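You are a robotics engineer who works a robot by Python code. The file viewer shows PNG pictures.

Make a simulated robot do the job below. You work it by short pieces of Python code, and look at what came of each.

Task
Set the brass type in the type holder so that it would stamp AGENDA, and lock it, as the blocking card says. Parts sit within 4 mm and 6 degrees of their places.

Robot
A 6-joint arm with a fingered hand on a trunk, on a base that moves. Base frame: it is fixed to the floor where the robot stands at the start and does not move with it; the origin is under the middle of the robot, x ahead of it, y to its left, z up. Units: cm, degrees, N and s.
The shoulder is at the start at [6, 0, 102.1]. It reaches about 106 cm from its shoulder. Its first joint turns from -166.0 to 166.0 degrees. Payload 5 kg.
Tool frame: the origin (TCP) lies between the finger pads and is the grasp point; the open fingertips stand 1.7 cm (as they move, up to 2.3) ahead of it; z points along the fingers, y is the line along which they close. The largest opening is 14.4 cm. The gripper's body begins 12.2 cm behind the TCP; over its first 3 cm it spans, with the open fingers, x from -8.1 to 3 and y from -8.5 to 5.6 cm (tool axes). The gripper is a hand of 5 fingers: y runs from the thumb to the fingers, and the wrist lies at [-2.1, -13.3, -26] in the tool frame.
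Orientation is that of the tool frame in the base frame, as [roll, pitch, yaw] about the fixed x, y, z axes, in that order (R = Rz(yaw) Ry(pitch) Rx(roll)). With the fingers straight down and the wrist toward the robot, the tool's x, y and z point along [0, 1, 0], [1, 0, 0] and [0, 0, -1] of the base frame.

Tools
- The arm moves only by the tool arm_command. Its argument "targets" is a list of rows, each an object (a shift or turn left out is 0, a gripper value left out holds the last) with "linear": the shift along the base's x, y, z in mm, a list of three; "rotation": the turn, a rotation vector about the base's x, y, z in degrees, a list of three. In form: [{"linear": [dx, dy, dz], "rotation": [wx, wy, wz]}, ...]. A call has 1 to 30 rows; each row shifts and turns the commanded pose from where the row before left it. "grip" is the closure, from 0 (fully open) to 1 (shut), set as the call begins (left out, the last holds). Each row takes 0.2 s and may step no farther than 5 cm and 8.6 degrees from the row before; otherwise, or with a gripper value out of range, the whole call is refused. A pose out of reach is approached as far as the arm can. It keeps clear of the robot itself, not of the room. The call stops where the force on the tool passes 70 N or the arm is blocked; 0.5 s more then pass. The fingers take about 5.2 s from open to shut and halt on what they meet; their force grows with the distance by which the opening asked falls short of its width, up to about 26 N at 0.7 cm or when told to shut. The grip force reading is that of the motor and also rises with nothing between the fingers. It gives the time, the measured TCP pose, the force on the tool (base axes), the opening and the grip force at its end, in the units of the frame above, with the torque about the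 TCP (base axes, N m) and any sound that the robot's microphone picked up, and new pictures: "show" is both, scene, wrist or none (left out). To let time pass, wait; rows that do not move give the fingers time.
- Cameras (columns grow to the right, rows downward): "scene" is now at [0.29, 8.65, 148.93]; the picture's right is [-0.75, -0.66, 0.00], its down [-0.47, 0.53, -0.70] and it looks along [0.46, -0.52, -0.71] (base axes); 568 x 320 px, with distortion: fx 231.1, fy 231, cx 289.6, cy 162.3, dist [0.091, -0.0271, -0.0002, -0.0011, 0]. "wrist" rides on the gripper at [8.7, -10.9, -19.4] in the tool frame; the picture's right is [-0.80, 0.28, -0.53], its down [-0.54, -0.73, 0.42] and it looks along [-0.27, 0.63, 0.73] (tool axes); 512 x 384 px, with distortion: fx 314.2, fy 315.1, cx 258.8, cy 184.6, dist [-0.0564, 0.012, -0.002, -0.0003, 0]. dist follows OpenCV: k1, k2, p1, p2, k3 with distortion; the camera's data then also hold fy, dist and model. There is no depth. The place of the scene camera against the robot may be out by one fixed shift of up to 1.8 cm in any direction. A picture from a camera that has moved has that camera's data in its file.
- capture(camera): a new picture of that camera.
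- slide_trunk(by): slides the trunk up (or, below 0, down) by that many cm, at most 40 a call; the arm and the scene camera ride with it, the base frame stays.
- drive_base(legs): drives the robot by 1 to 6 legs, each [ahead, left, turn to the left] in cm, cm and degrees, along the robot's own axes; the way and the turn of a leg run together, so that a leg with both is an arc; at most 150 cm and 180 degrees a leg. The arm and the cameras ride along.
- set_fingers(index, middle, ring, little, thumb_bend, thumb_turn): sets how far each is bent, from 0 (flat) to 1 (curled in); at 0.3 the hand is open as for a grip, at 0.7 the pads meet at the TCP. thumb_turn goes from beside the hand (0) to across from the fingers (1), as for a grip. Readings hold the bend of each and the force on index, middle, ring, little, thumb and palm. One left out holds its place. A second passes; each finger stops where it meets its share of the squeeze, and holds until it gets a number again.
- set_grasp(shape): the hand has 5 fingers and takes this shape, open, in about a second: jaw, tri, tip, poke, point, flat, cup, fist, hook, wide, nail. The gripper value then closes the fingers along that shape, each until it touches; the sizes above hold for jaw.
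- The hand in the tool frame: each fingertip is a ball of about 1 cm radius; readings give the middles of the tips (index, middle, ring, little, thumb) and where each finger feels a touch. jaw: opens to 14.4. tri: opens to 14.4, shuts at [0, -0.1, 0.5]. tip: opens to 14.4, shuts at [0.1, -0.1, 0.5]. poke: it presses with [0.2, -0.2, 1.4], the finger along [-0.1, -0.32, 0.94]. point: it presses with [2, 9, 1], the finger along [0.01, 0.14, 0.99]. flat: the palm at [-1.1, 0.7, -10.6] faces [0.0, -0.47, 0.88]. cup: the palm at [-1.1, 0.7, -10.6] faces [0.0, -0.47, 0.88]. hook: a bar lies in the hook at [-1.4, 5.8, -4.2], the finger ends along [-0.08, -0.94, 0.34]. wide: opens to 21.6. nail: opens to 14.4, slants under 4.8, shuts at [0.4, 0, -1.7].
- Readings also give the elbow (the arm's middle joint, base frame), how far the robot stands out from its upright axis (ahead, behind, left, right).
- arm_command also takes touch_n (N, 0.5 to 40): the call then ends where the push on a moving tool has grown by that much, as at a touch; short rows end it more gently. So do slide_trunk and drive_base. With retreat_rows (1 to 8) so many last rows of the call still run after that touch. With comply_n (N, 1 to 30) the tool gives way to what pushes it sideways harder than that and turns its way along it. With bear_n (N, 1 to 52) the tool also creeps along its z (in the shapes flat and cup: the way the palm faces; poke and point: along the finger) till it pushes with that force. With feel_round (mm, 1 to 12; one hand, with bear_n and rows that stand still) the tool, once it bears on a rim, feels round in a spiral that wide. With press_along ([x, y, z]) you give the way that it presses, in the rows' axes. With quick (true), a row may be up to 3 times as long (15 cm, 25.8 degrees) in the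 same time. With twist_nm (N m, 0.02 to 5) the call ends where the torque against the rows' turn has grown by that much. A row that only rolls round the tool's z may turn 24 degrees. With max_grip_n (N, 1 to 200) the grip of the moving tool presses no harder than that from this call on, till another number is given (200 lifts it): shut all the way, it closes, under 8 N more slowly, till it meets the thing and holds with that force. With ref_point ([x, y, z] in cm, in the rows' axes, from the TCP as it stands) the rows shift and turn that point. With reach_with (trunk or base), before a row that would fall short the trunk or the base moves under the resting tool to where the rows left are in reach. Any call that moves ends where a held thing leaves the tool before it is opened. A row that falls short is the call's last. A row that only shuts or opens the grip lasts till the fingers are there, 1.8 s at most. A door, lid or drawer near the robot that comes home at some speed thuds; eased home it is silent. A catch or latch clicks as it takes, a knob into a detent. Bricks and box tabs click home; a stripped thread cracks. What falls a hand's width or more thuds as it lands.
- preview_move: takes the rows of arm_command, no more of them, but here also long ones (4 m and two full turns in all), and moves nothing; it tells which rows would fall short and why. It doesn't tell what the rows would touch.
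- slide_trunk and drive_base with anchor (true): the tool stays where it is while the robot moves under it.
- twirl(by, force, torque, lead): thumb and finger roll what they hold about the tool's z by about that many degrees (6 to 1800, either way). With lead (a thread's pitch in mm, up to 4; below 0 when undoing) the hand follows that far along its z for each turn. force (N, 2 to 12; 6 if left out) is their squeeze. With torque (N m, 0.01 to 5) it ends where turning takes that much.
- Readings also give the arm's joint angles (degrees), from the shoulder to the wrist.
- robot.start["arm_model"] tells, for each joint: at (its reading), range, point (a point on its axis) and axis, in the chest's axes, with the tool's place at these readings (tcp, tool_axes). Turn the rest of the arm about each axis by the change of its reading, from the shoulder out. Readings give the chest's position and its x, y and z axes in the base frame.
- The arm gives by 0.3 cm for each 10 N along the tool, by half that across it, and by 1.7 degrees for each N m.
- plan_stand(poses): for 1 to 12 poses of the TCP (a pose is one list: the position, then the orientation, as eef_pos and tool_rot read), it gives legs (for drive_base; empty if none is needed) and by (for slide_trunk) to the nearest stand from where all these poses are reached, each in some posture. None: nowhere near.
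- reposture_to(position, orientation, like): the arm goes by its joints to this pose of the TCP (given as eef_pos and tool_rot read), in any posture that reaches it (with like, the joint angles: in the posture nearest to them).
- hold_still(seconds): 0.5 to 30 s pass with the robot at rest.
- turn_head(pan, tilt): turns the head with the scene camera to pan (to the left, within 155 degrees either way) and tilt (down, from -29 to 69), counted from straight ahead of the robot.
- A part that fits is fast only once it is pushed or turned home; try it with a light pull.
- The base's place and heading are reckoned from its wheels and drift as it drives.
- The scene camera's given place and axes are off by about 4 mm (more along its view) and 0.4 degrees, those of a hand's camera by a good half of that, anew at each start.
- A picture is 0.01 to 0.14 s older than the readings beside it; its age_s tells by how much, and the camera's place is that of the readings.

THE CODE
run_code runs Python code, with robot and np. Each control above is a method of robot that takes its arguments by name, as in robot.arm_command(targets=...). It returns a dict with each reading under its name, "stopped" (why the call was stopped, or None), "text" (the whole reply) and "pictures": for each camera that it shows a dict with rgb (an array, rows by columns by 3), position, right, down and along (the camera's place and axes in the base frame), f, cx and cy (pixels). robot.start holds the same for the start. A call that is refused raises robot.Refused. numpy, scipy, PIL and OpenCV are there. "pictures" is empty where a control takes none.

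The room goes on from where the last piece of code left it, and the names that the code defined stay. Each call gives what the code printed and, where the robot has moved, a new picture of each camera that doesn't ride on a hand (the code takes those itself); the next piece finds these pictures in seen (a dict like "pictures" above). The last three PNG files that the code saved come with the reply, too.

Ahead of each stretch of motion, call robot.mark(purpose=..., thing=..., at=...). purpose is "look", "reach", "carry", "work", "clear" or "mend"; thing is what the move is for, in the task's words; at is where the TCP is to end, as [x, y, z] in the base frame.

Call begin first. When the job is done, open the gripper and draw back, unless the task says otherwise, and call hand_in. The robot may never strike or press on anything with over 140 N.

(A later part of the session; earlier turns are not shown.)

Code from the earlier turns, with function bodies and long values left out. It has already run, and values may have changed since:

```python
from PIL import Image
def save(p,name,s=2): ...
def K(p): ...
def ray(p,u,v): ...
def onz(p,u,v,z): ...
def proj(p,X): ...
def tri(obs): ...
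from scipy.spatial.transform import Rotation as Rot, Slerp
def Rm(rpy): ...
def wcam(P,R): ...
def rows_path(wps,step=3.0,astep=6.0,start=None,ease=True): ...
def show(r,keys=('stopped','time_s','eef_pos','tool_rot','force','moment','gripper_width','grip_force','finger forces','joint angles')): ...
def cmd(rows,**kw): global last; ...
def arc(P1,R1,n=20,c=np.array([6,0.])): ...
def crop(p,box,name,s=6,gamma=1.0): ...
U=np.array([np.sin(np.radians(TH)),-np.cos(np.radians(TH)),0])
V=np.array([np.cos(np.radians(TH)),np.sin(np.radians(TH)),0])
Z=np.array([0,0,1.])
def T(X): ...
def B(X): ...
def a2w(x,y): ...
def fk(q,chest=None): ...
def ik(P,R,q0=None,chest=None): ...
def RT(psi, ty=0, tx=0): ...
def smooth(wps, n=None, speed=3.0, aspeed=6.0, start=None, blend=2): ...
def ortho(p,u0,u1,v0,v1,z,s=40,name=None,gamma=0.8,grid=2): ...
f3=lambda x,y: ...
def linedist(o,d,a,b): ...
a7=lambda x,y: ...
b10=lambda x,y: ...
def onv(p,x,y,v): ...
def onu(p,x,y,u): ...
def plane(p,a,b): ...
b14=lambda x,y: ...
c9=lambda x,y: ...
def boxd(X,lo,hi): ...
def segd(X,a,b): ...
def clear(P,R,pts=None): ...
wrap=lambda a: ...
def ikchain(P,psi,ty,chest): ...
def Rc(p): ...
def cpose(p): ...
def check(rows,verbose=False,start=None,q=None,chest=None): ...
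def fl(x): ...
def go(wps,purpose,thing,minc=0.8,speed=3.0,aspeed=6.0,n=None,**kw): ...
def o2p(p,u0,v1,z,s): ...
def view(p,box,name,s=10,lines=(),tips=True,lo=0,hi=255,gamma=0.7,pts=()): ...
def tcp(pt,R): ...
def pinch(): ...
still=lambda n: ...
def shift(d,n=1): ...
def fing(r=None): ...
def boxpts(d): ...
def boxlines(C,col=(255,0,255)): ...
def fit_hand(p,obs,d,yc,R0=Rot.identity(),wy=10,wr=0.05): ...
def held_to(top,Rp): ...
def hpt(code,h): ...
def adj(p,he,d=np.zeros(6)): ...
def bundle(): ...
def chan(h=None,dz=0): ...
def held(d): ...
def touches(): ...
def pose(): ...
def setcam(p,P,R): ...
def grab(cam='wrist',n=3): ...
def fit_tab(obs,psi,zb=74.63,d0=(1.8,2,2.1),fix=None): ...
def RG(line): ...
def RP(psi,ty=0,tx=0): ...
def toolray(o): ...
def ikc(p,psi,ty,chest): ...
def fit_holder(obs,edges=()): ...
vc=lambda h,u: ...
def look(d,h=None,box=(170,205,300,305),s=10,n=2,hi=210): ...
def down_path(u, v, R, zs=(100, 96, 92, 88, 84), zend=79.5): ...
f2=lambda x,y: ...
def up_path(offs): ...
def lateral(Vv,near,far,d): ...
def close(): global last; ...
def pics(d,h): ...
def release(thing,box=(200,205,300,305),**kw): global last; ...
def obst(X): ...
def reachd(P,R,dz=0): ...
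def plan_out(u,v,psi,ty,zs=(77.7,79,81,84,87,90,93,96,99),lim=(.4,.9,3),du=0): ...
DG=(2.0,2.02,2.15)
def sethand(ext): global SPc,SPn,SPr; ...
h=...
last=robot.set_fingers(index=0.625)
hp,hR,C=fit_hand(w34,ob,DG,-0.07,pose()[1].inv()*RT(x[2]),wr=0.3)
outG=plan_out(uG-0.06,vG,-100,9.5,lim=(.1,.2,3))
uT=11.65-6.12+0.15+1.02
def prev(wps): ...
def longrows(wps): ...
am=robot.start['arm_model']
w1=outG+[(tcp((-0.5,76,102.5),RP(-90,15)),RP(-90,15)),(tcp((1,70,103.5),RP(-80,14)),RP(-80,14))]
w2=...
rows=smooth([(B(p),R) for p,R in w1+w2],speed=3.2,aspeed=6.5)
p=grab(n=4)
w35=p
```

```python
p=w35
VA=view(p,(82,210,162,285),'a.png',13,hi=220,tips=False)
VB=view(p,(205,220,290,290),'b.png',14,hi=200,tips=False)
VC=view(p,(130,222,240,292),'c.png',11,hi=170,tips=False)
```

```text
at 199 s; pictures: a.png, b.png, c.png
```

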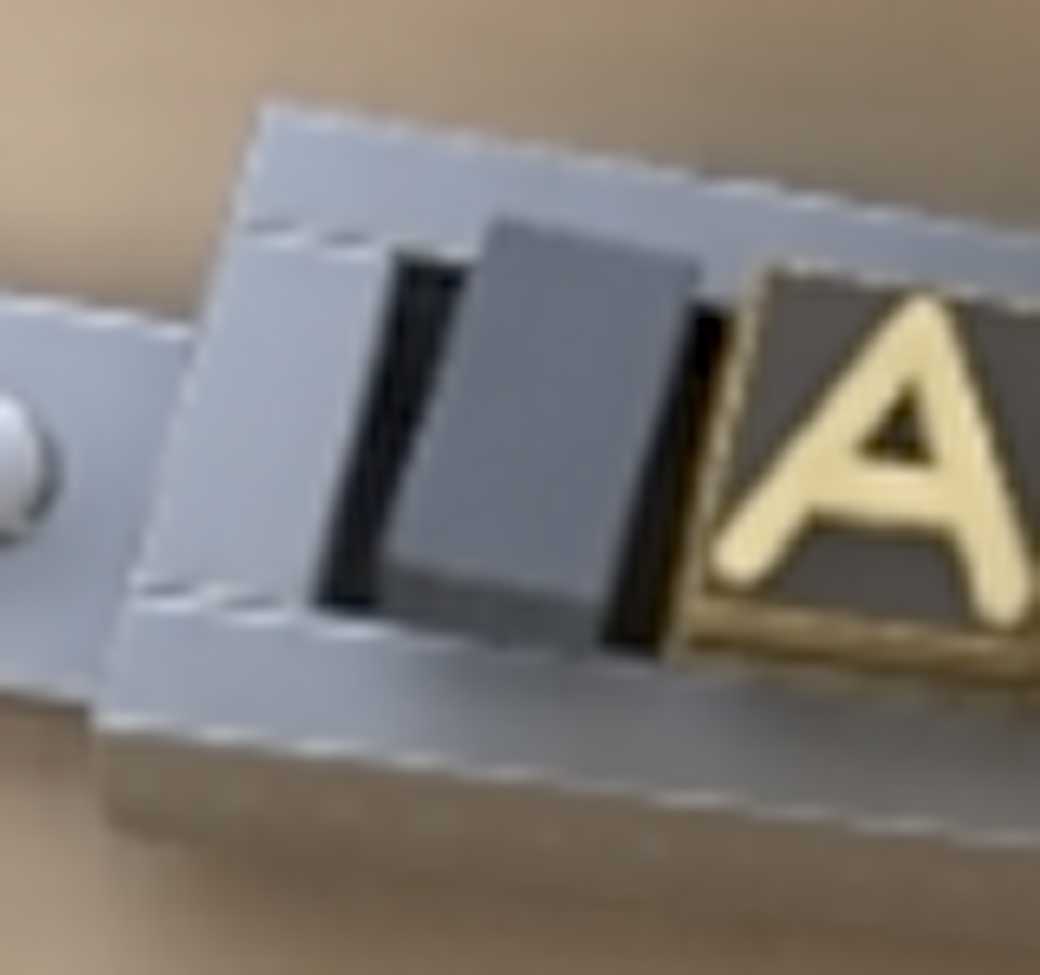

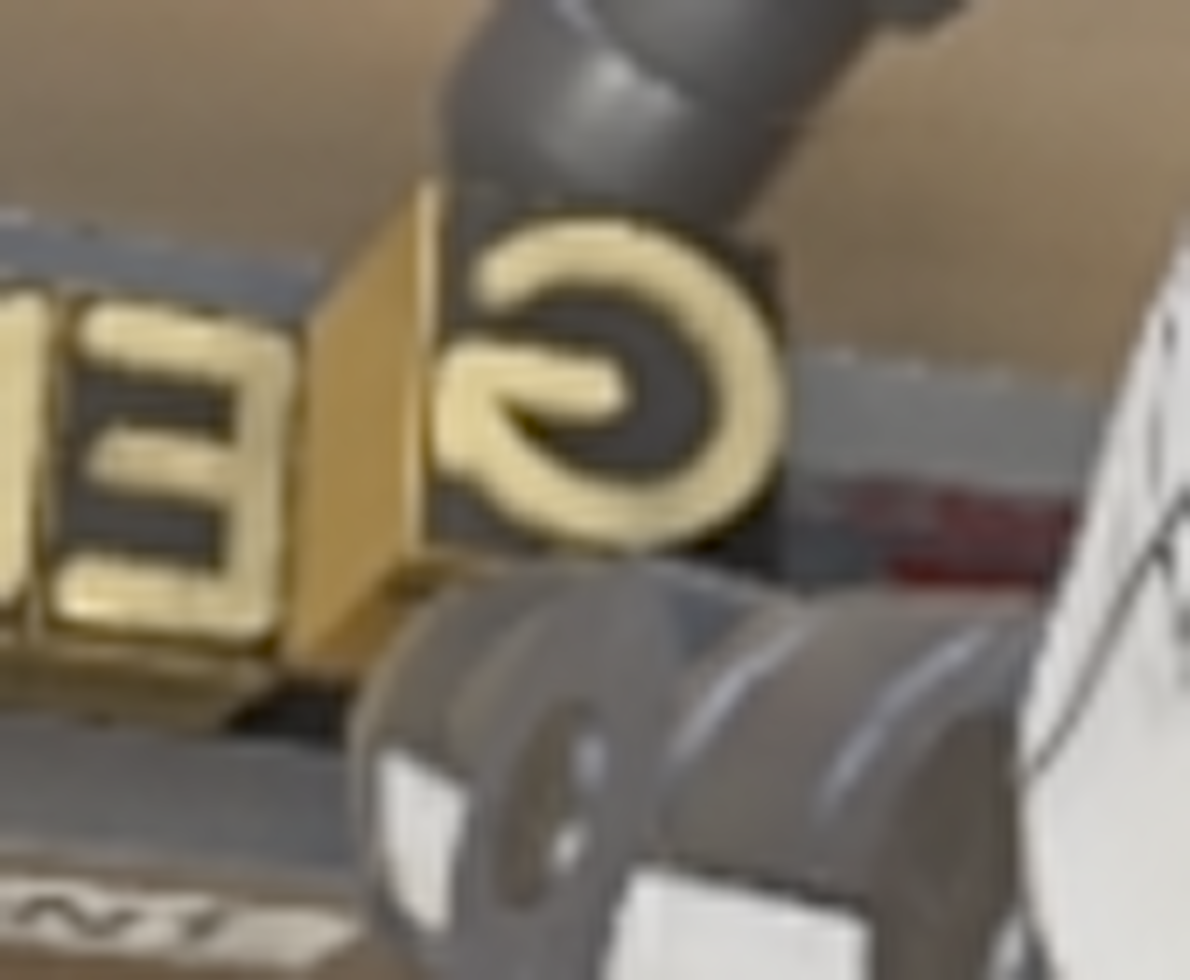

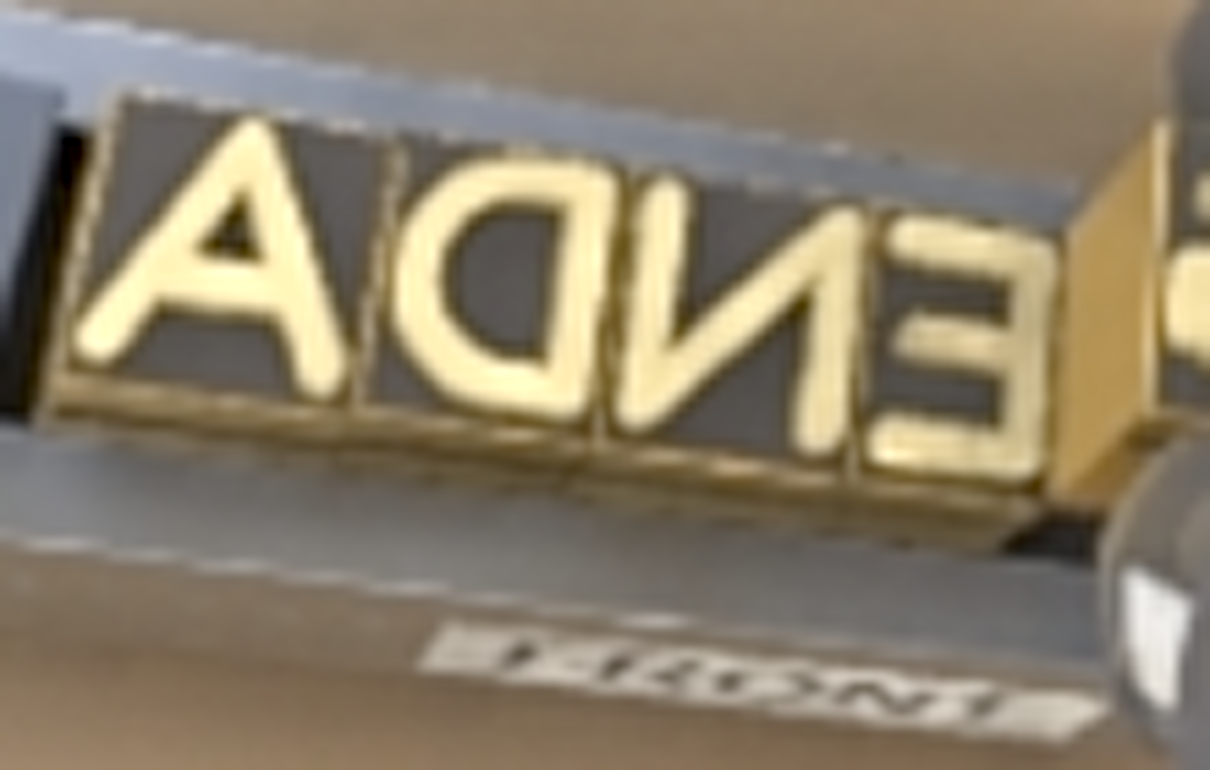

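```python
h=fit_holder([('LoFot',VA(264,100)),('LiFit',VA(393,255)),('LiNit',VA(308,608)),('LoNot',VA(93,728)),('LoNob',VA(105,825))],
 [('Fot',VA(1000,228)),('Fot',VB(850,350)),('Fot',VB(100,228)),('Not',VA(1000,838)),('Not',VC(660,626)),('Not',VB(330,880)),('Nit',VB(300,738)),('Nit',VA(630,655)),('Fit',VB(950,487))])
for n_,o in dict(Fot=VB(850,350),Fot2=VB(100,228),Not=VB(330,880),Nit=VB(300,738),Fit=VB(950,487),Erim=VB(222,728),LiN=VA(308,608),LiF=VA(393,255)).items(): print(n_,T(onz(*o,76.38)).round(2))
print('red',T(onz(*VB(888,555),75.2)).round(2),'E top',T(onz(*VB(283,655),77.37)).round(2),T(onz(*VB(35,628),77.37)).round(2),T(onz(*VB(68,290),77.37)).round(2))
hp0,hR0=hp,hR
ob={0:VB(428,176),1:VB(783,238),3:VB(412,550),4:VB(307,322),7:VB(288,668)}
hp,hR,C=fit_hand(w35,ob,DG,0.13,hR0,wr=0.2)
print(T(C).round(2))
view(w35,(205,220,290,290),'b.png',14,hi=200,tips=False,lines=boxlines(C)+chan(h))
print(hpt('RiNit',h),vc(h,7))
```

```text
holder [ 4.490e+00  4.184e+01 -3.000e-02] rms 0.25 LiNit [-2.96 40.77 76.38] LiFit [-2.95 42.91 76.38]
Fot [ 9.74 43.7  76.38]
Fot2 [ 4.77 43.7  76.38]
Not [ 6.46 39.99 76.38]
Nit [ 6.23 40.78 76.38]
Fit [10.44 42.89 76.38]
Erim [ 5.75 40.78 76.38]
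LiN [-2.97 40.78 76.38]
LiF [-3.   42.89 76.38]
red [10.55 42.8  75.2 ] E top [ 5.79 40.96 77.37] [ 4.36 40.92 77.37] [ 4.37 42.9  77.37]
in hand [ 0.63  0.1   0.06  0.65 -1.46  0.38] res [ 0.2  0.4 -0.6  0.1  0.2 -0.2  0.1 -0.1  0.1 -0.2 -0.3  0.1 -0.3  0.1]
[[ 5.66 42.82 79.96]
 [ 7.66 42.82 79.98]
 [ 7.65 40.8  80.03]
 [ 5.66 40.81 80.01]
 [ 5.69 42.78 77.81]
 [ 7.69 42.77 77.83]
 [ 7.68 40.75 77.88]
 [ 5.68 40.76 77.86]]
[11.93328958 40.7636253  76.38      ] 41.83611667489511
at 199 s; pictures: b.png
```

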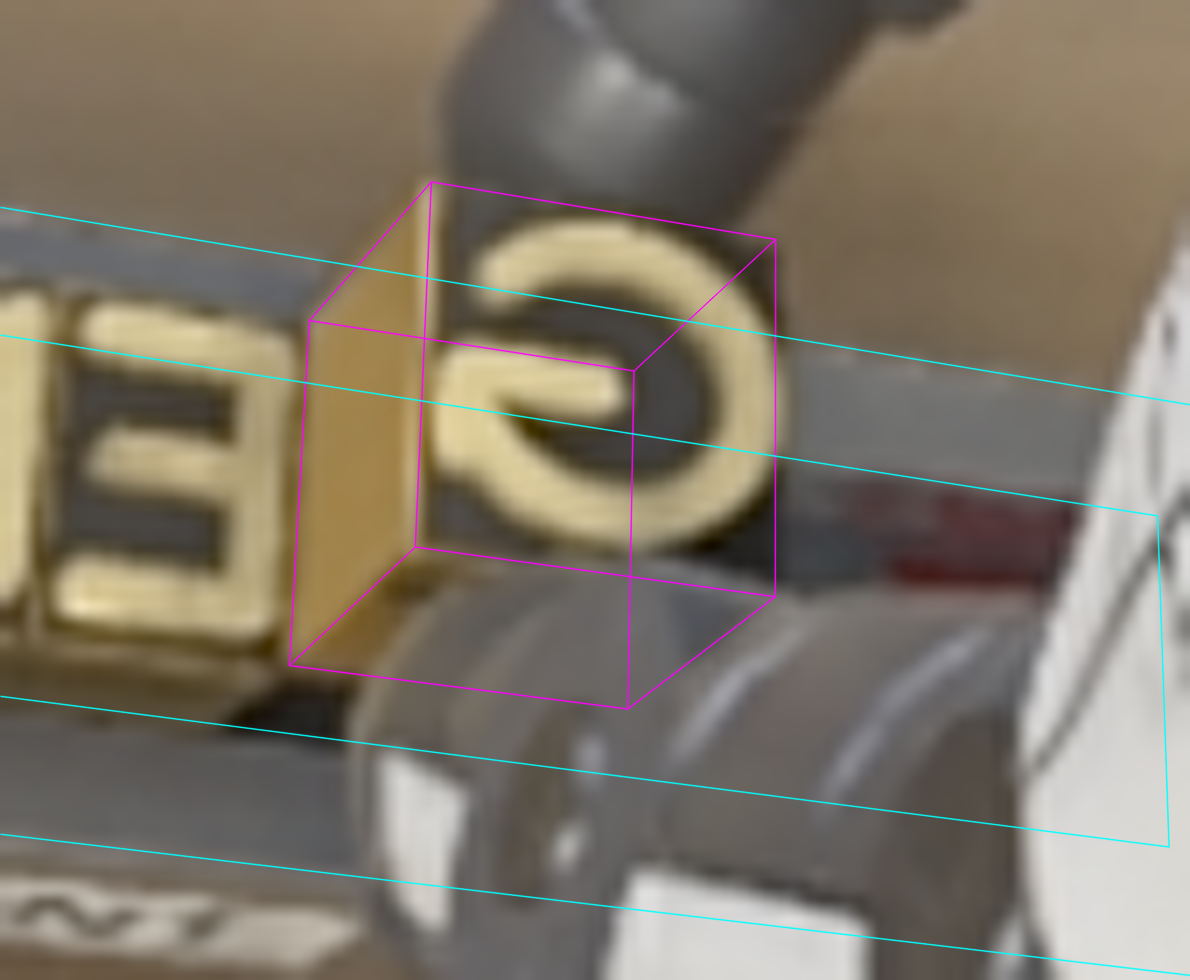

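```python
u=6.97
r=go([held_to((u,vc(h,u),79.7),RT(h[2])),held_to((u,vc(h,u),78.75),RT(h[2]))],'carry','letter G',speed=.3,aspeed=1,touch_n=3)
fing()
p=grab(n=4);w36=p
print(T(held(DG)).round(2))
VB=view(p,(205,220,290,290),'b.png',14,hi=200,tips=False)
view(p,(80,190,320,310),'c.png',5,hi=210,tips=False,lines=chan(h)+boxlines(held(DG)))
view(p,(205,220,290,290),'a.png',14,hi=200,tips=False,lines=boxlines(held(DG))+chan(h))
```

```text
rows 7 worst (4.9, 'card', 'tip', 6) end (4.9, 'card', 'tip') [  75    4    0  145   82   24 -108]
{'stopped': None, 'time_s': 200.3, 'eef_pos': [30.66, -29.34, 78.72], 'tool_rot': [-178.3, -9.4, 38.0], 'force': [-0.6, -0.9, -0.5], 'moment': [-0.03, -0.01, -0.02], 'gripper_width': 2.23, 'grip_force': 7.4, 'finger forces': [7.3, 0.0, 0.1, 0.1, 7.3, 0.0], 'joint angles': [74.5, 3.6, 0.0, 144.2, 80.7, 23.3, -106.1]}
t 200.3 w 2.23 gf 7.4 [0.66, 0.97, 0.97, 0.97, 0.66, 1.0] [7.3, 0.0, 0.1, 0.1, 7.3, 0.0] [0.97, 1.82, 0.49] [-1.41, -1.42, -7.49] [-0.17, -1.63, 0.45] [[0.78, 1.09, 0.51], None, None, None, [0.19, -0.93, 0.35]]
[[ 6.   43.05 78.8 ]
 [ 8.   43.05 78.8 ]
 [ 8.   41.03 78.81]
 [ 6.   41.03 78.81]
 [ 6.   43.04 76.65]
 [ 8.   43.04 76.65]
 [ 8.   41.02 76.66]
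 [ 6.   41.02 76.66]]
at 200 s; pictures: scene, b.png, c.png, a.png
```

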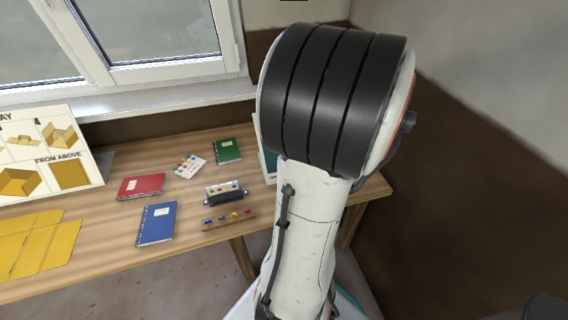

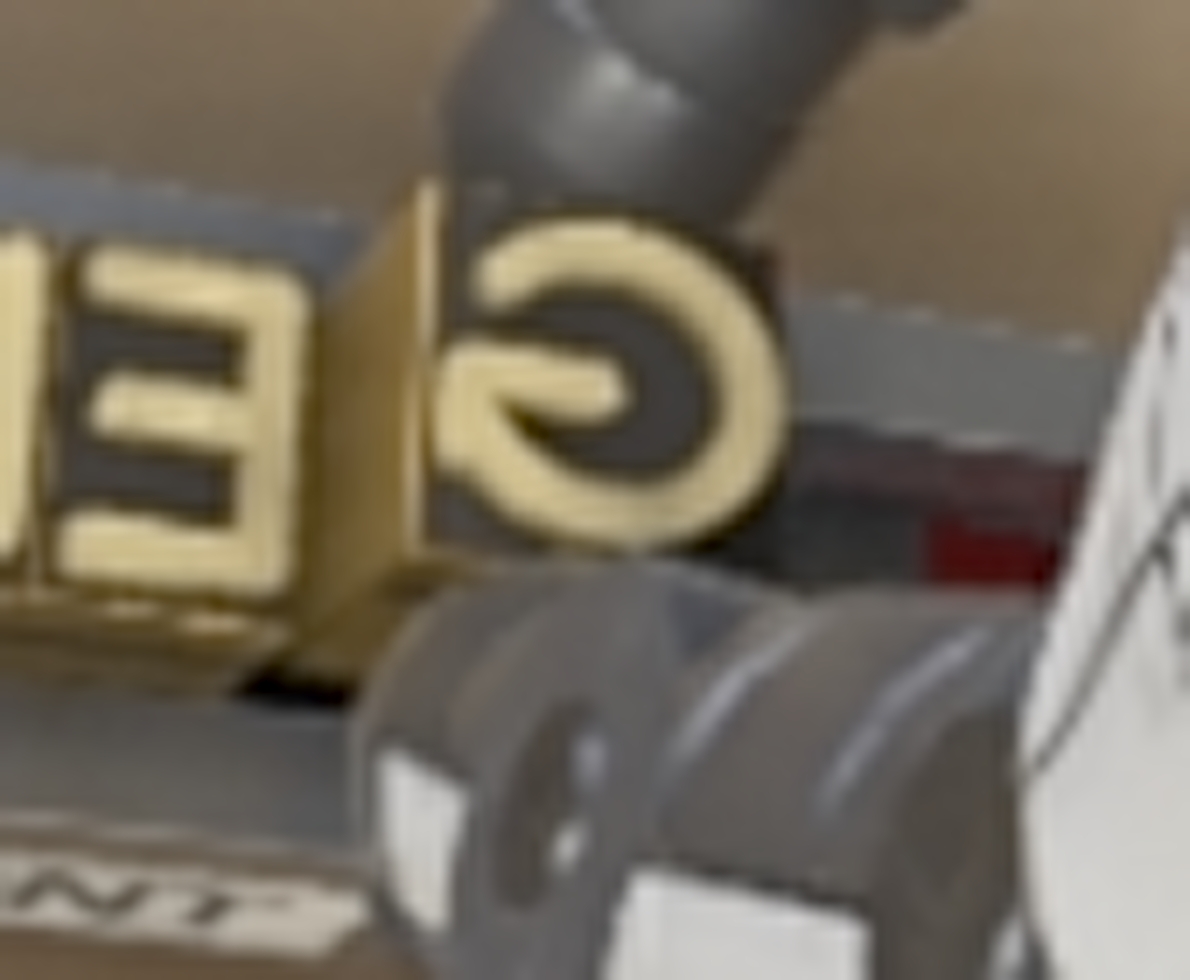

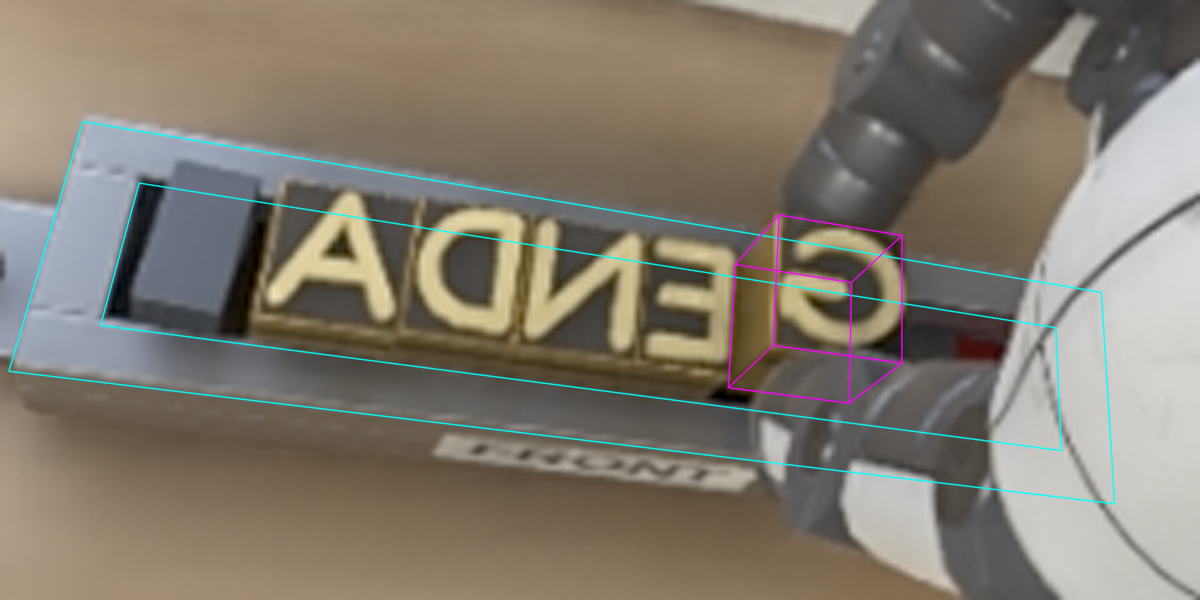

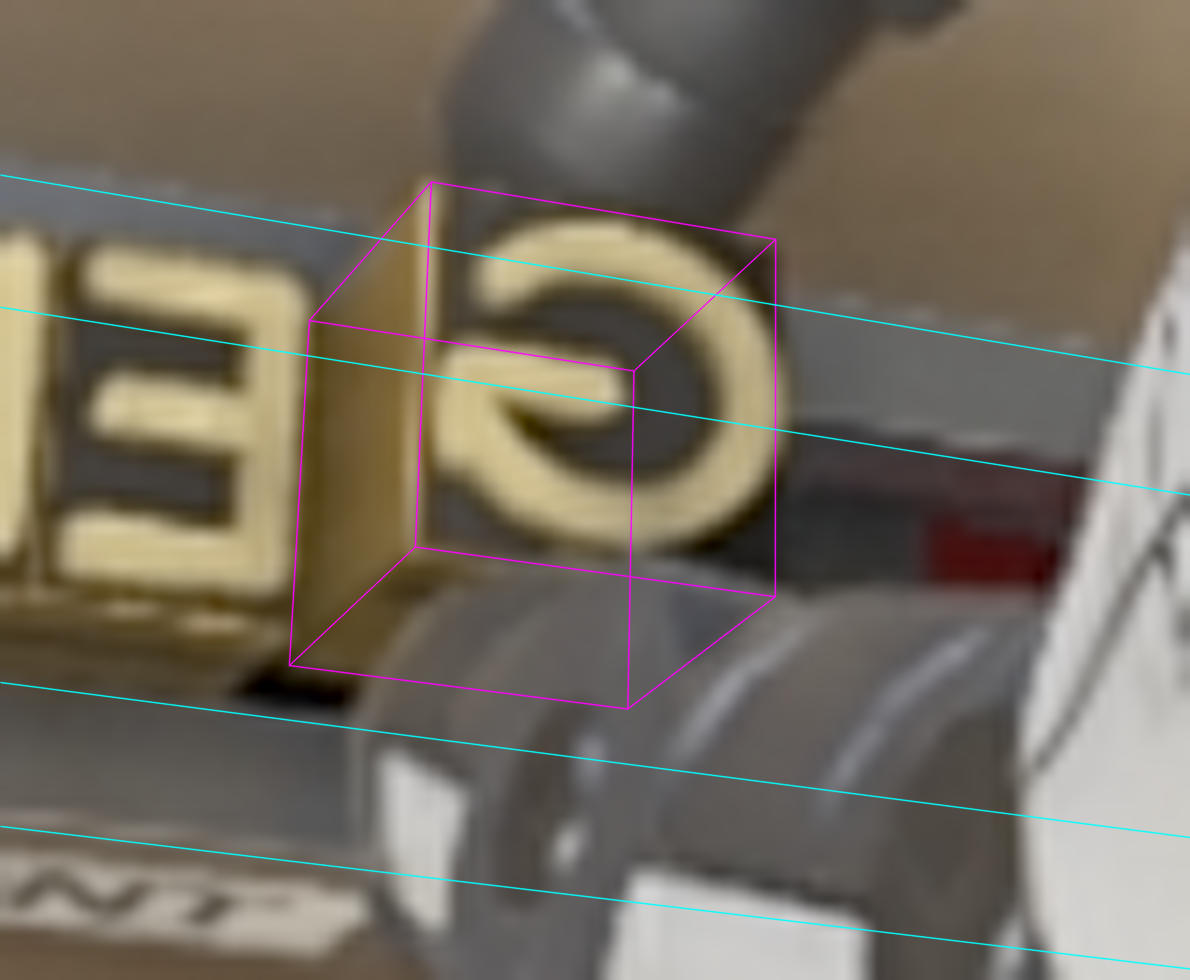

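```python
for n_,o in dict(Fot=VB(850,300),Fot2=VB(100,178),Not=VB(330,852),Nit=VB(300,706),Fit=VB(950,438),Erim=VB(228,695)).items(): print(n_,T(onz(*o,76.38)).round(2))
def rel(ds): return [{'linear':fl(10*(d[0]*U+d[1]*V+d[2]*Z)),'rotation':[0,0,0]} for d in ds]
cmd(rel([(0,-.06,0),(0,-.01,-.1),(0,0,-.15),(0,0,-.2),(0,0,-.2),(0,0,-.1)]),touch_n=3)
fing()
p=grab(n=4);w37=p
print(T(held(DG)).round(2),pinch())
VB=view(p,(205,220,290,290),'b.png',14,hi=200,tips=False)
view(p,(205,220,290,290),'a.png',14,hi=200,tips=False,lines=boxlines(held(DG))+chan(h))
```

```text
Fot [ 9.52 43.83 76.38]
Fot2 [ 4.77 43.81 76.38]
Not [ 6.38 40.1  76.38]
Nit [ 6.16 40.89 76.38]
Fit [10.18 43.04 76.38]
Erim [ 5.75 40.9  76.38]
{'stopped': "stopped in row 6: the force on the tool changed by as much as was asked; the commanded pose now lies on the row's line, as far along as the tool got", 'time_s': 202.3, 'eef_pos': [30.74, -29.06, 78.04], 'tool_rot': [-178.4, -9.4, 38.0], 'force': [0.9, -0.2, 0.0], 'moment': [-0.04, 0.01, 0.01], 'gripper_width': 2.43, 'grip_force': 3.2, 'finger forces': [4.0, 0.0, 0.1, 0.1, 2.2, 0.1], 'joint angles': [74.5, 4.7, 0.0, 144.4, 84.5, 23.4, -110.2]}
t 202.3 w 2.43 gf 3.2 [0.69, 0.97, 0.97, 0.97, 0.67, 1.0] [4.0, 0.0, 0.1, 0.1, 2.2, 0.1] [0.92, 1.52, 0.36] [-1.41, -1.42, -7.49] [0.07, -2.29, 0.63] [[0.62, 0.82, 0.47], None, None, None, [0.44, -1.4, 0.36]]
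[[ 5.86 42.93 78.1 ]
 [ 7.86 42.93 78.1 ]
 [ 7.86 40.91 78.11]
 [ 5.86 40.91 78.1 ]
 [ 5.87 42.92 75.95]
 [ 7.87 42.92 75.95]
 [ 7.87 40.9  75.96]
 [ 5.87 40.9  75.95]] [ 6.88 41.74 77.65]
at 202 s; pictures: scene, b.png, a.png
```

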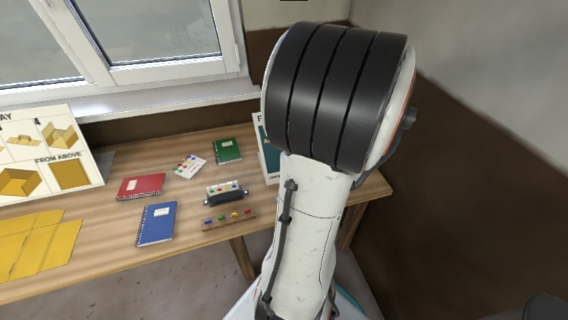

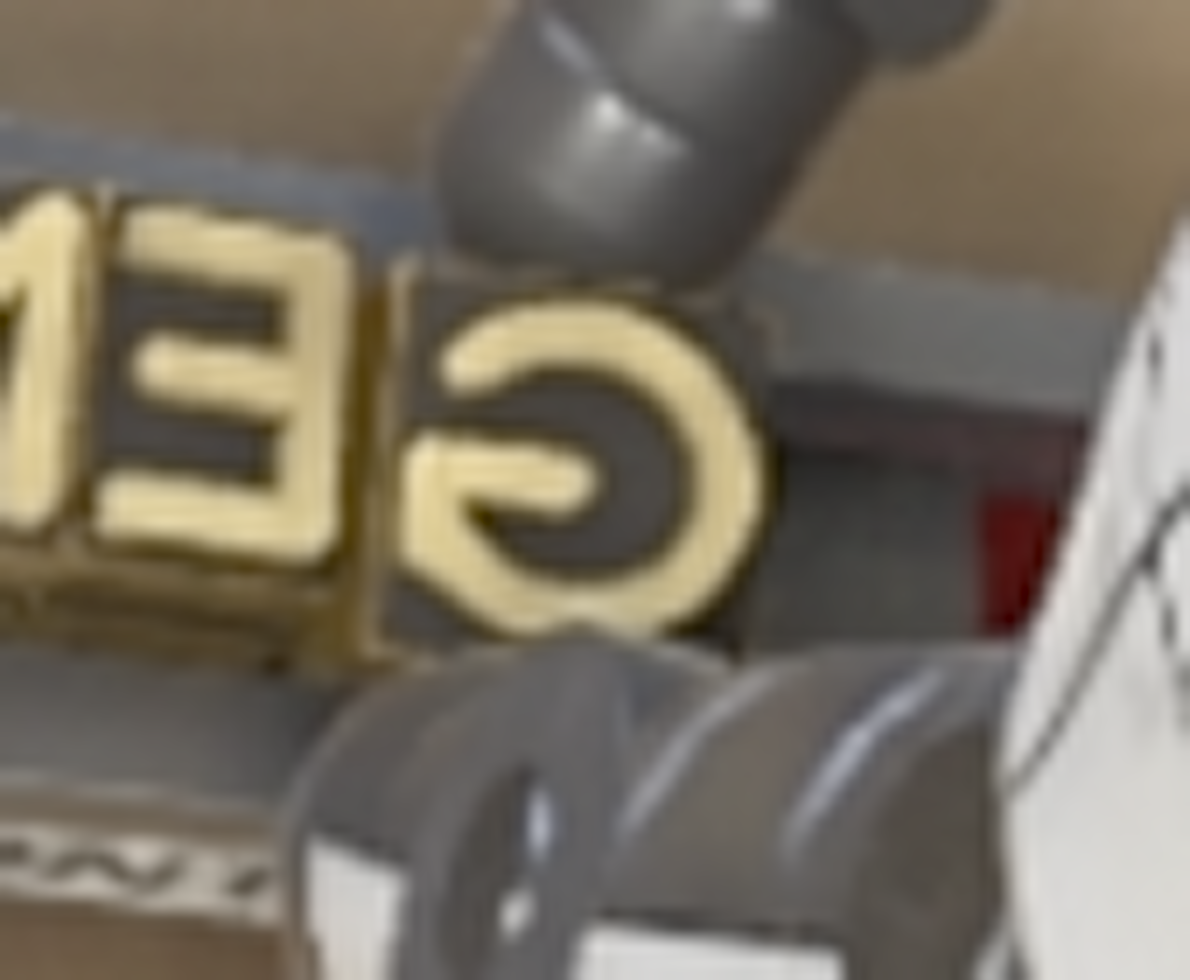

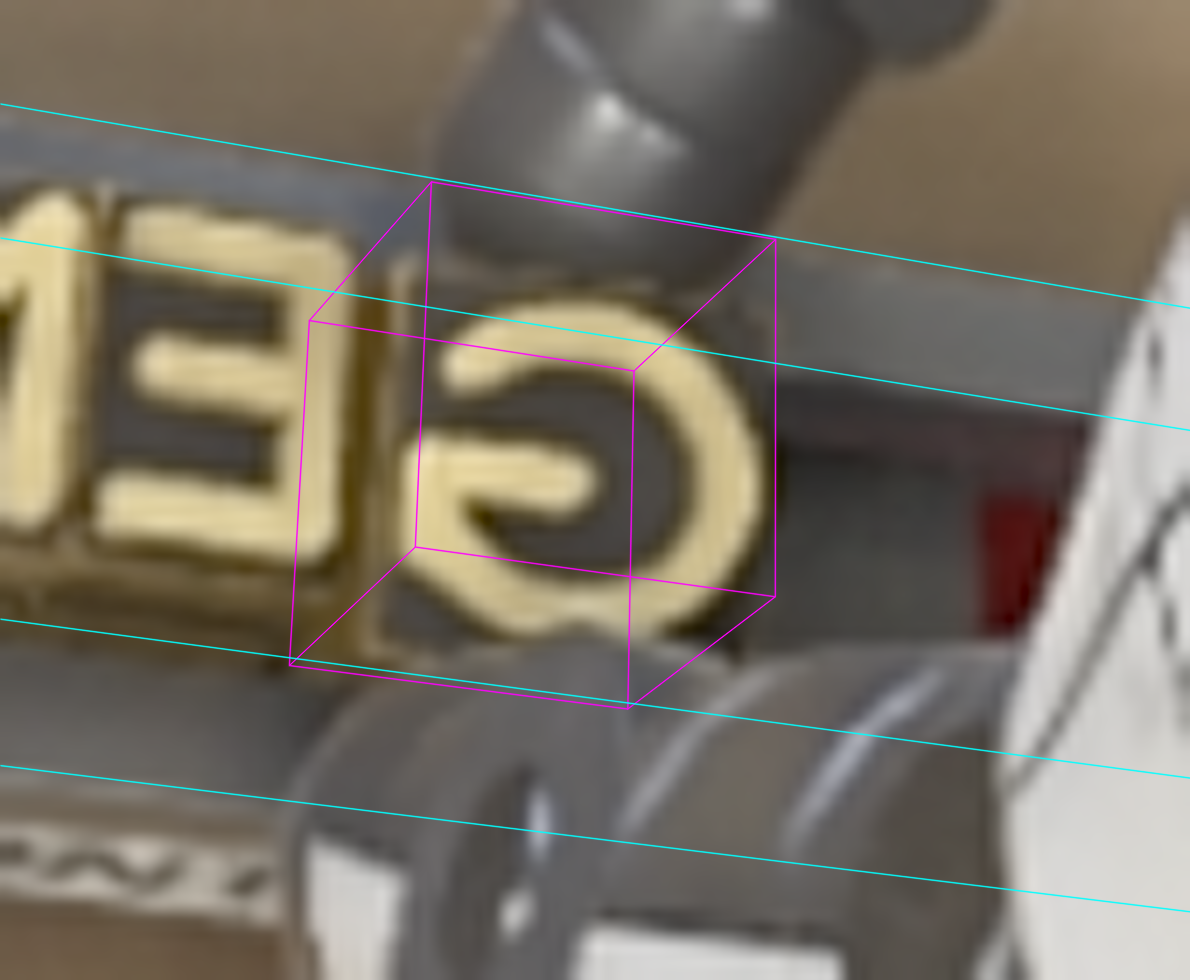

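```python
VD=view(w37,(215,230,270,280),'a.png',22,hi=150,tips=False,gamma=.8)
hp1,hR1=hp,hR
ob={0:VB(398,255),1:VB(775,315),3:VB(365,655)}
for tx in(0,8,14,20):
    a,b,C=fit_hand(w37,ob,DG,-0.29,hR1*Rot.from_euler('x',-tx,degrees=True),wr=1);print(tx,T(C).round(2)[[0,3,4,7]].tolist())
a,b,C=fit_hand(w37,ob,DG,-0.29,hR1*Rot.from_euler('x',-14,degrees=True),wr=0.05);print(T(C).round(2))
view(w37,(205,220,290,290),'b.png',14,hi=200,tips=False,lines=boxlines(C))
for n_,o in dict(Fot=VB(850,265),Fot2=VB(100,135),Not=VB(250,805),Nit=VB(200,662),Fit=VB(950,403),Erim=VB(280,670)).items(): print(n_,T(onz(*o,76.38)).round(2))
touches()
```

```text
in hand [ 0.57 -0.37  0.15 -0.55 -0.19  0.13] res [ 0.4  0.6 -1.6  0.4  1.3 -1.3 -0.7 -0.6 -0.2  0.1]
0 [[5.76, 42.47, 78.01], [5.75, 40.45, 78.0], [5.78, 42.48, 75.86], [5.77, 40.46, 75.85]]
in hand [ 0.58 -0.39  0.17 -0.23 -0.14  0.05] res [ 0.7  0.4 -1.2  0.1  0.5 -0.6 -0.4 -0.2 -0.1  0. ]
8 [[5.74, 42.44, 78.14], [5.74, 40.44, 77.86], [5.76, 42.74, 76.01], [5.75, 40.74, 75.73]]
in hand [ 0.59 -0.41  0.16 -0.07 -0.15 -0.08] res [ 0.9  0.3 -0.9 -0.1 -0.  -0.3 -0.3 -0.1 -0.1 -0.1]
14 [[5.72, 42.41, 78.24], [5.73, 40.45, 77.76], [5.74, 42.92, 76.16], [5.74, 40.96, 75.67]]
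in hand [ 0.6  -0.43  0.15  0.05 -0.2  -0.23] res [ 1.2  0.2 -0.6 -0.1 -0.6 -0.2 -0.2  0.  -0.2 -0.2]
20 [[5.7, 42.36, 78.36], [5.71, 40.46, 77.68], [5.71, 43.09, 76.34], [5.72, 41.18, 75.66]]
in hand [ 0.58 -0.41  0.15 -2.38 -6.3   1.02] res [ 0.6  0.5 -0.3 -0.3 -0.2 -0.2 -0.1 -0.1 -0.3  0.1]
[[ 5.73 42.43 78.14]
 [ 7.72 42.39 78.38]
 [ 7.73 40.43 77.89]
 [ 5.75 40.47 77.65]
 [ 5.99 42.94 76.06]
 [ 7.98 42.9  76.3 ]
 [ 7.99 40.94 75.82]
 [ 6.01 40.98 75.58]]
Fot [ 9.08 43.62 76.38]
Fot2 [ 4.45 43.64 76.38]
Not [ 5.57 39.98 76.38]
Nit [ 5.24 40.72 76.38]
Fit [ 9.72 42.84 76.38]
Erim [ 5.69 40.73 76.38]
touch at [[7.03, 42.61, 77.68], None, None, None, [6.52, 40.44, 77.82]]
at 202 s; pictures: a.png, b.png
```

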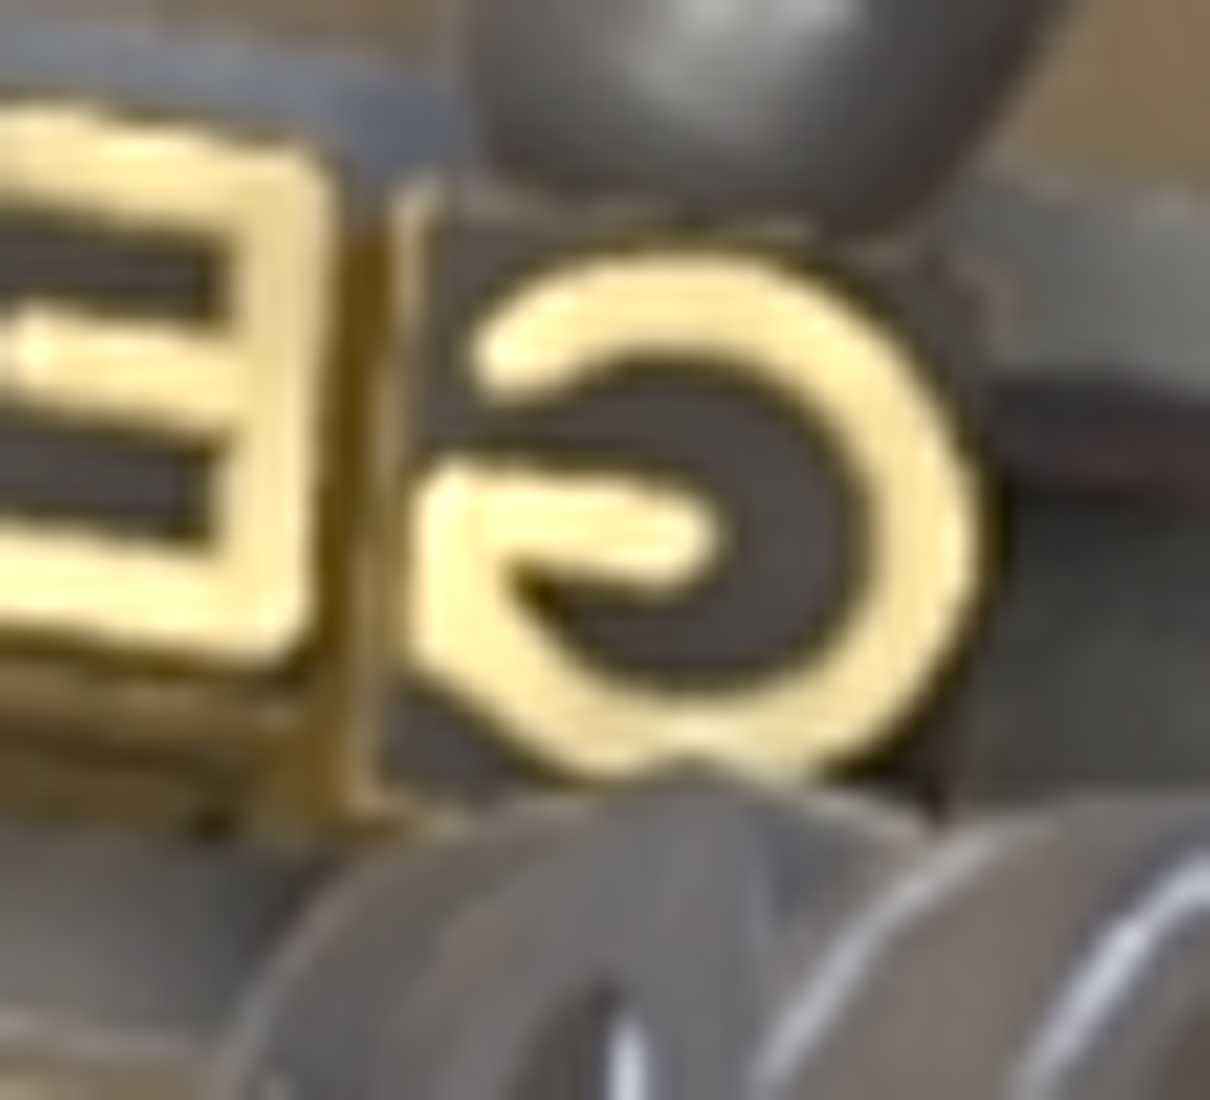

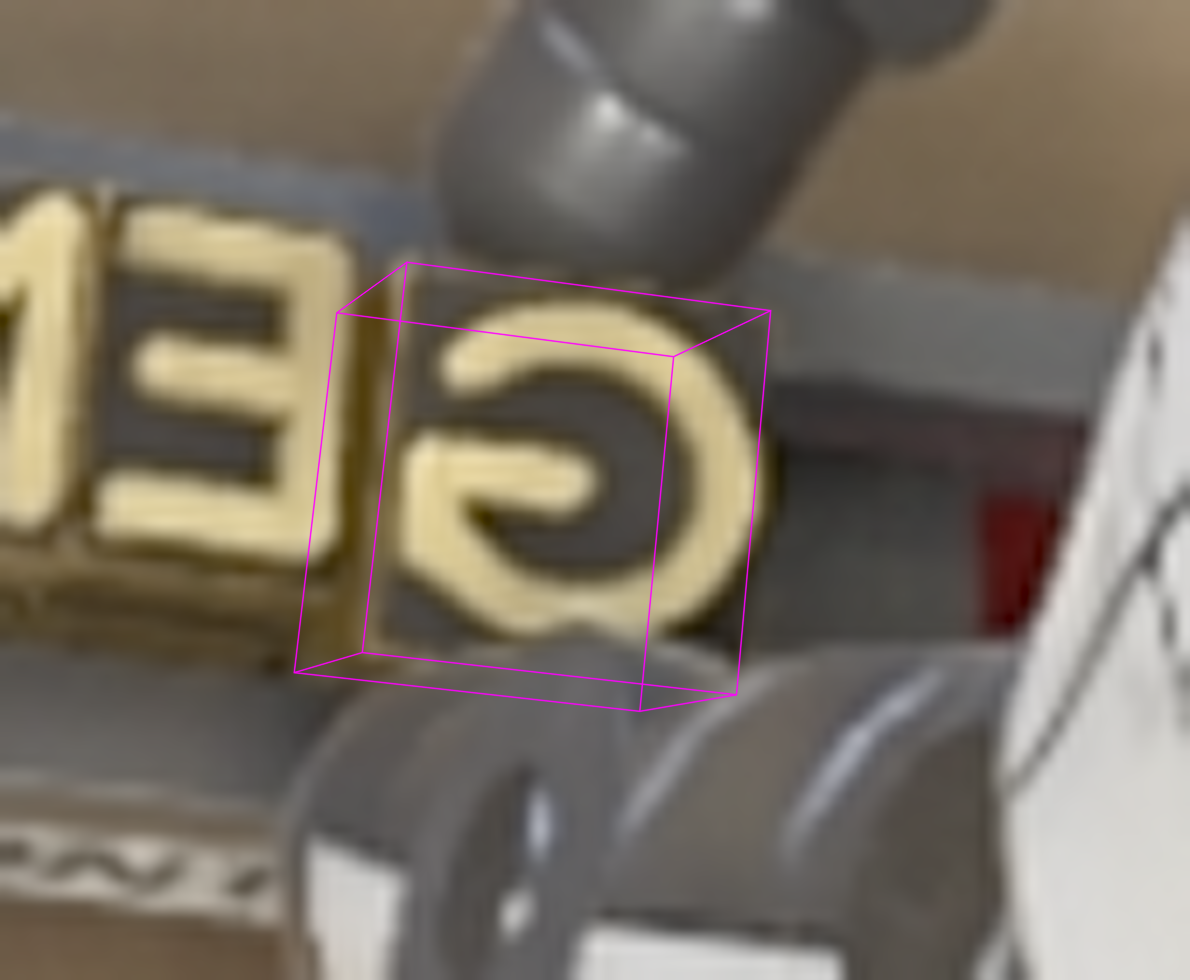

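```python
robot.mark(purpose='mend',thing='letter G',at=fl(pose()[0]+[0,0,.4]))
cmd(rel([(0.03,0,.1),(0.04,0,.15),(0.03,0,.15)]))
fing();touches()
p=grab(n=4);w38=p
print(T(held(DG)).round(2)[[0,3,4,7]],pinch())
VB=view(p,(205,220,290,290),'b.png',14,hi=180,tips=False)
view(p,(205,220,290,290),'a.png',14,hi=200,tips=False,lines=boxlines(held(DG))+chan(h))
```

```text
{'stopped': None, 'time_s': 203.4, 'eef_pos': [30.56, -29.13, 78.67], 'tool_rot': [-178.4, -9.5, 37.9], 'force': [0.5, -0.3, -0.8], 'moment': [-0.02, -0.01, 0.0], 'gripper_width': 2.24, 'grip_force': 7.6, 'finger forces': [7.6, 0.0, 0.0, 0.0, 7.6, 0.1], 'joint angles': [74.8, 3.9, 0.0, 144.4, 82.0, 23.5, -107.8]}
t 203.4 w 2.24 gf 7.6 [0.65, 0.97, 0.97, 0.97, 0.66, 1.0] [7.6, 0.0, 0.0, 0.0, 7.6, 0.1] [1.06, 1.91, 0.51] [-1.41, -1.42, -7.49] [-0.15, -1.67, 0.39] [[0.68, 1.2, 0.51], None, None, None, [0.11, -0.82, 0.33]]
touch at [[7.2, 42.92, 78.16], None, None, None, [7.12, 40.82, 78.3]]
[[ 5.97 42.86 78.62]
 [ 5.97 40.84 78.63]
 [ 5.98 42.85 76.47]
 [ 5.97 40.83 76.48]] [ 6.99 41.67 78.17]
at 203 s; pictures: scene, b.png, a.png
```

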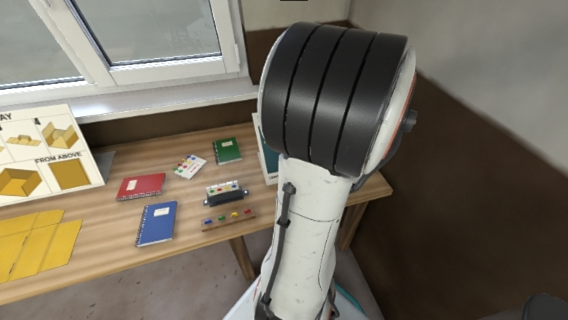

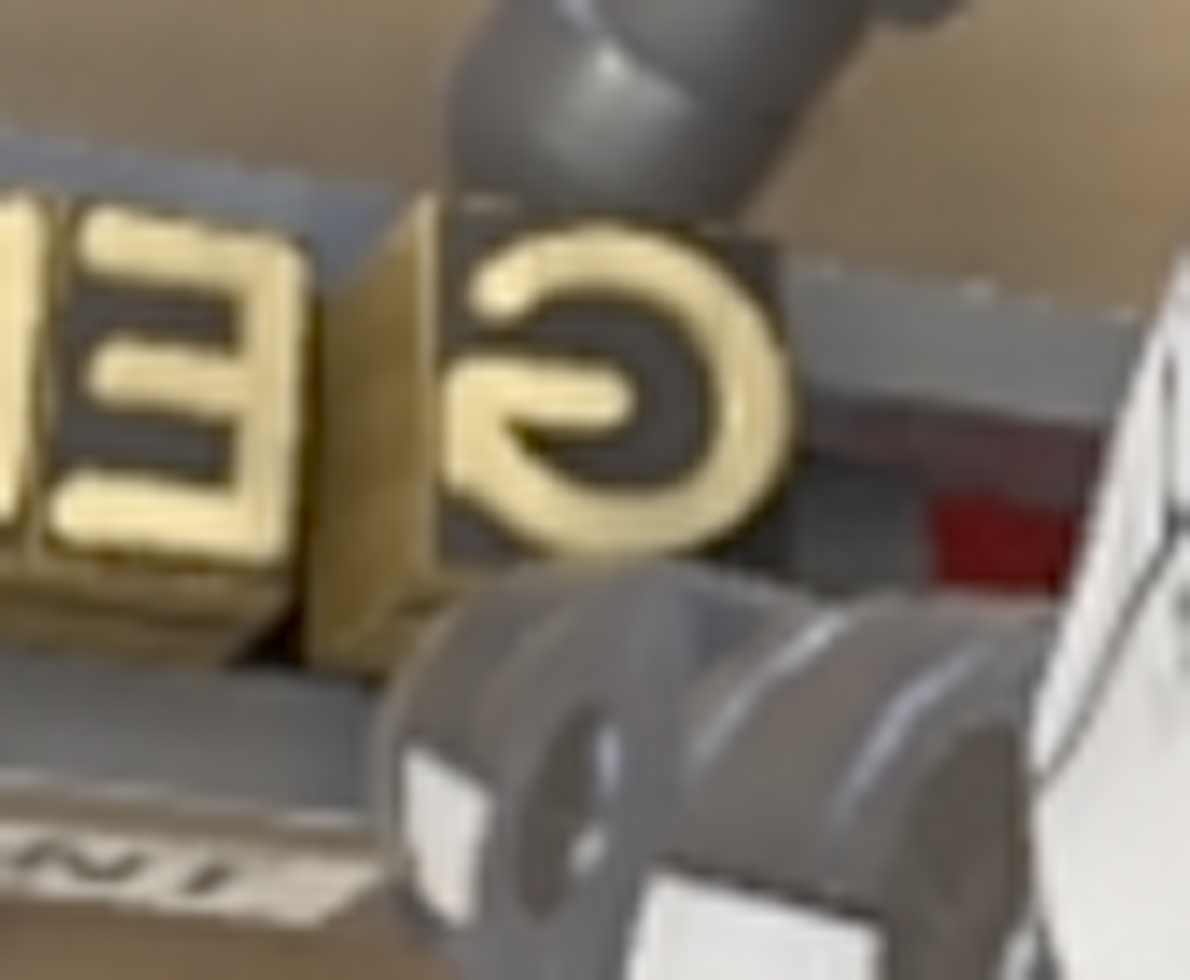

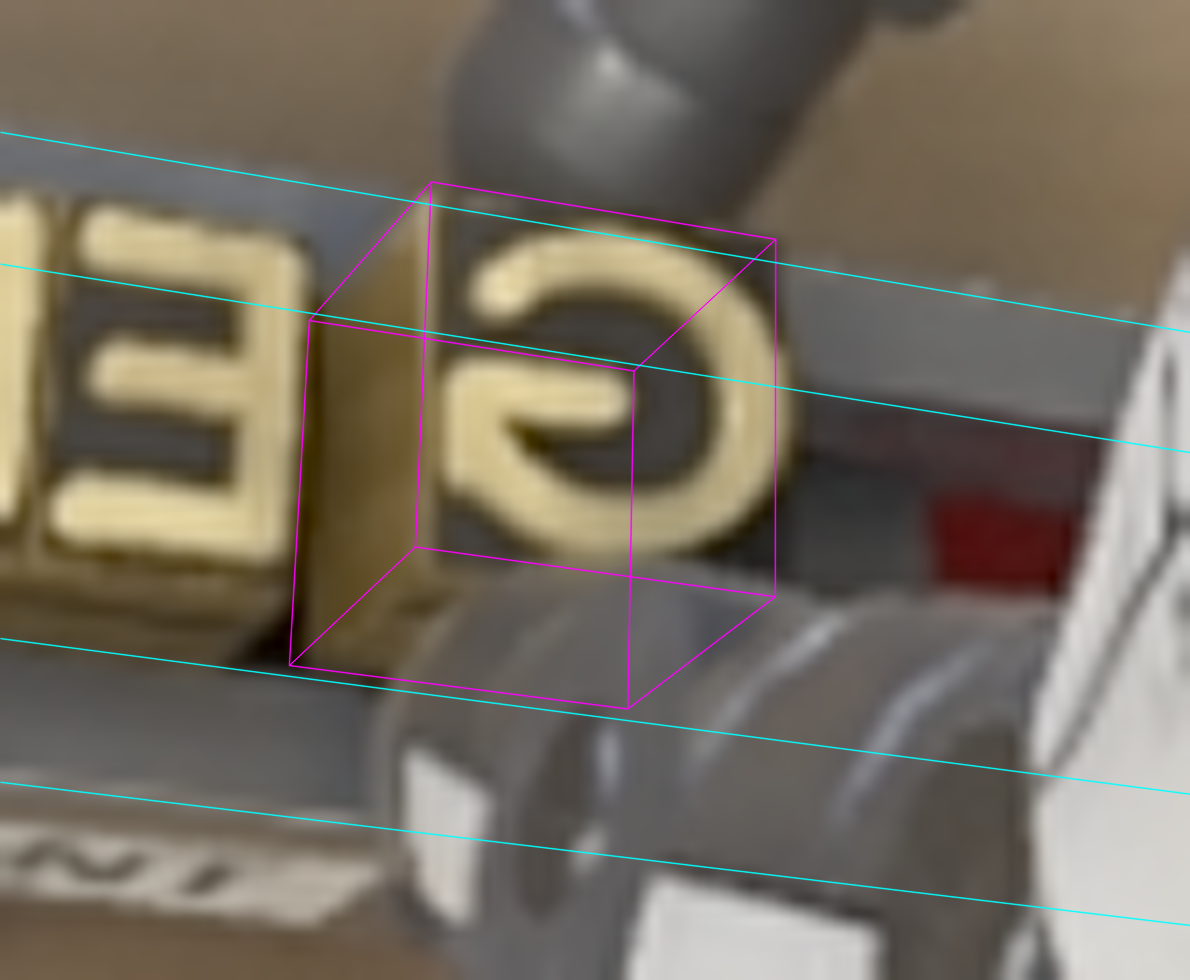

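```python
p=grab(n=8);w38=p
ob={0:VB(425,193),1:VB(787,240),3:VB(428,563),7:VB(306,665)}
ob={k:(p,)+o[1:] for k,o in ob.items()}
hp,hR,C=fit_hand(w38,ob,DG,0.15,hR1,wr=0.1);print(T(C).round(2))
for n_,o in dict(Fot=VB(850,266),Fot2=VB(100,143),Not=VB(330,822),Nit=VB(250,665),Nit2=VB(360,682),Fit=VB(950,408),Erim=VB(222,662)).items(): print(n_,T(onz(*o,76.38)).round(2))
view(p,(215,222,275,277),'b.png',20,hi=170,tips=False,lines=boxlines(C))
VD=view(p,(215,222,275,277),'a.png',20,hi=150,tips=False)
ortho(p,4.5,9.5,39.5,44,78.62,220,'c.png',gamma=.6,grid=1)
```

```text
in hand [ 0.55  0.12  0.13 -2.06 -0.53 -2.  ] res [ 0.7 -0.  -0.5 -0.2 -0.2  0.   0.1  0.1 -0.1 -0.2 -0.1 -0.2]
[[ 6.02 42.83 78.55]
 [ 8.01 42.88 78.6 ]
 [ 8.07 40.87 78.53]
 [ 6.07 40.81 78.49]
 [ 6.07 42.9  76.4 ]
 [ 8.06 42.95 76.45]
 [ 8.12 40.93 76.39]
 [ 6.12 40.88 76.34]]
Fot [ 9.42 43.77 76.38]
Fot2 [ 4.69 43.76 76.38]
Not [ 6.29 40.03 76.38]
Nit [ 5.78 40.84 76.38]
Nit2 [ 6.42 40.82 76.38]
Fit [10.08 42.96 76.38]
Erim [ 5.62 40.83 76.38]
at 203 s; pictures: b.png, a.png, c.png
```

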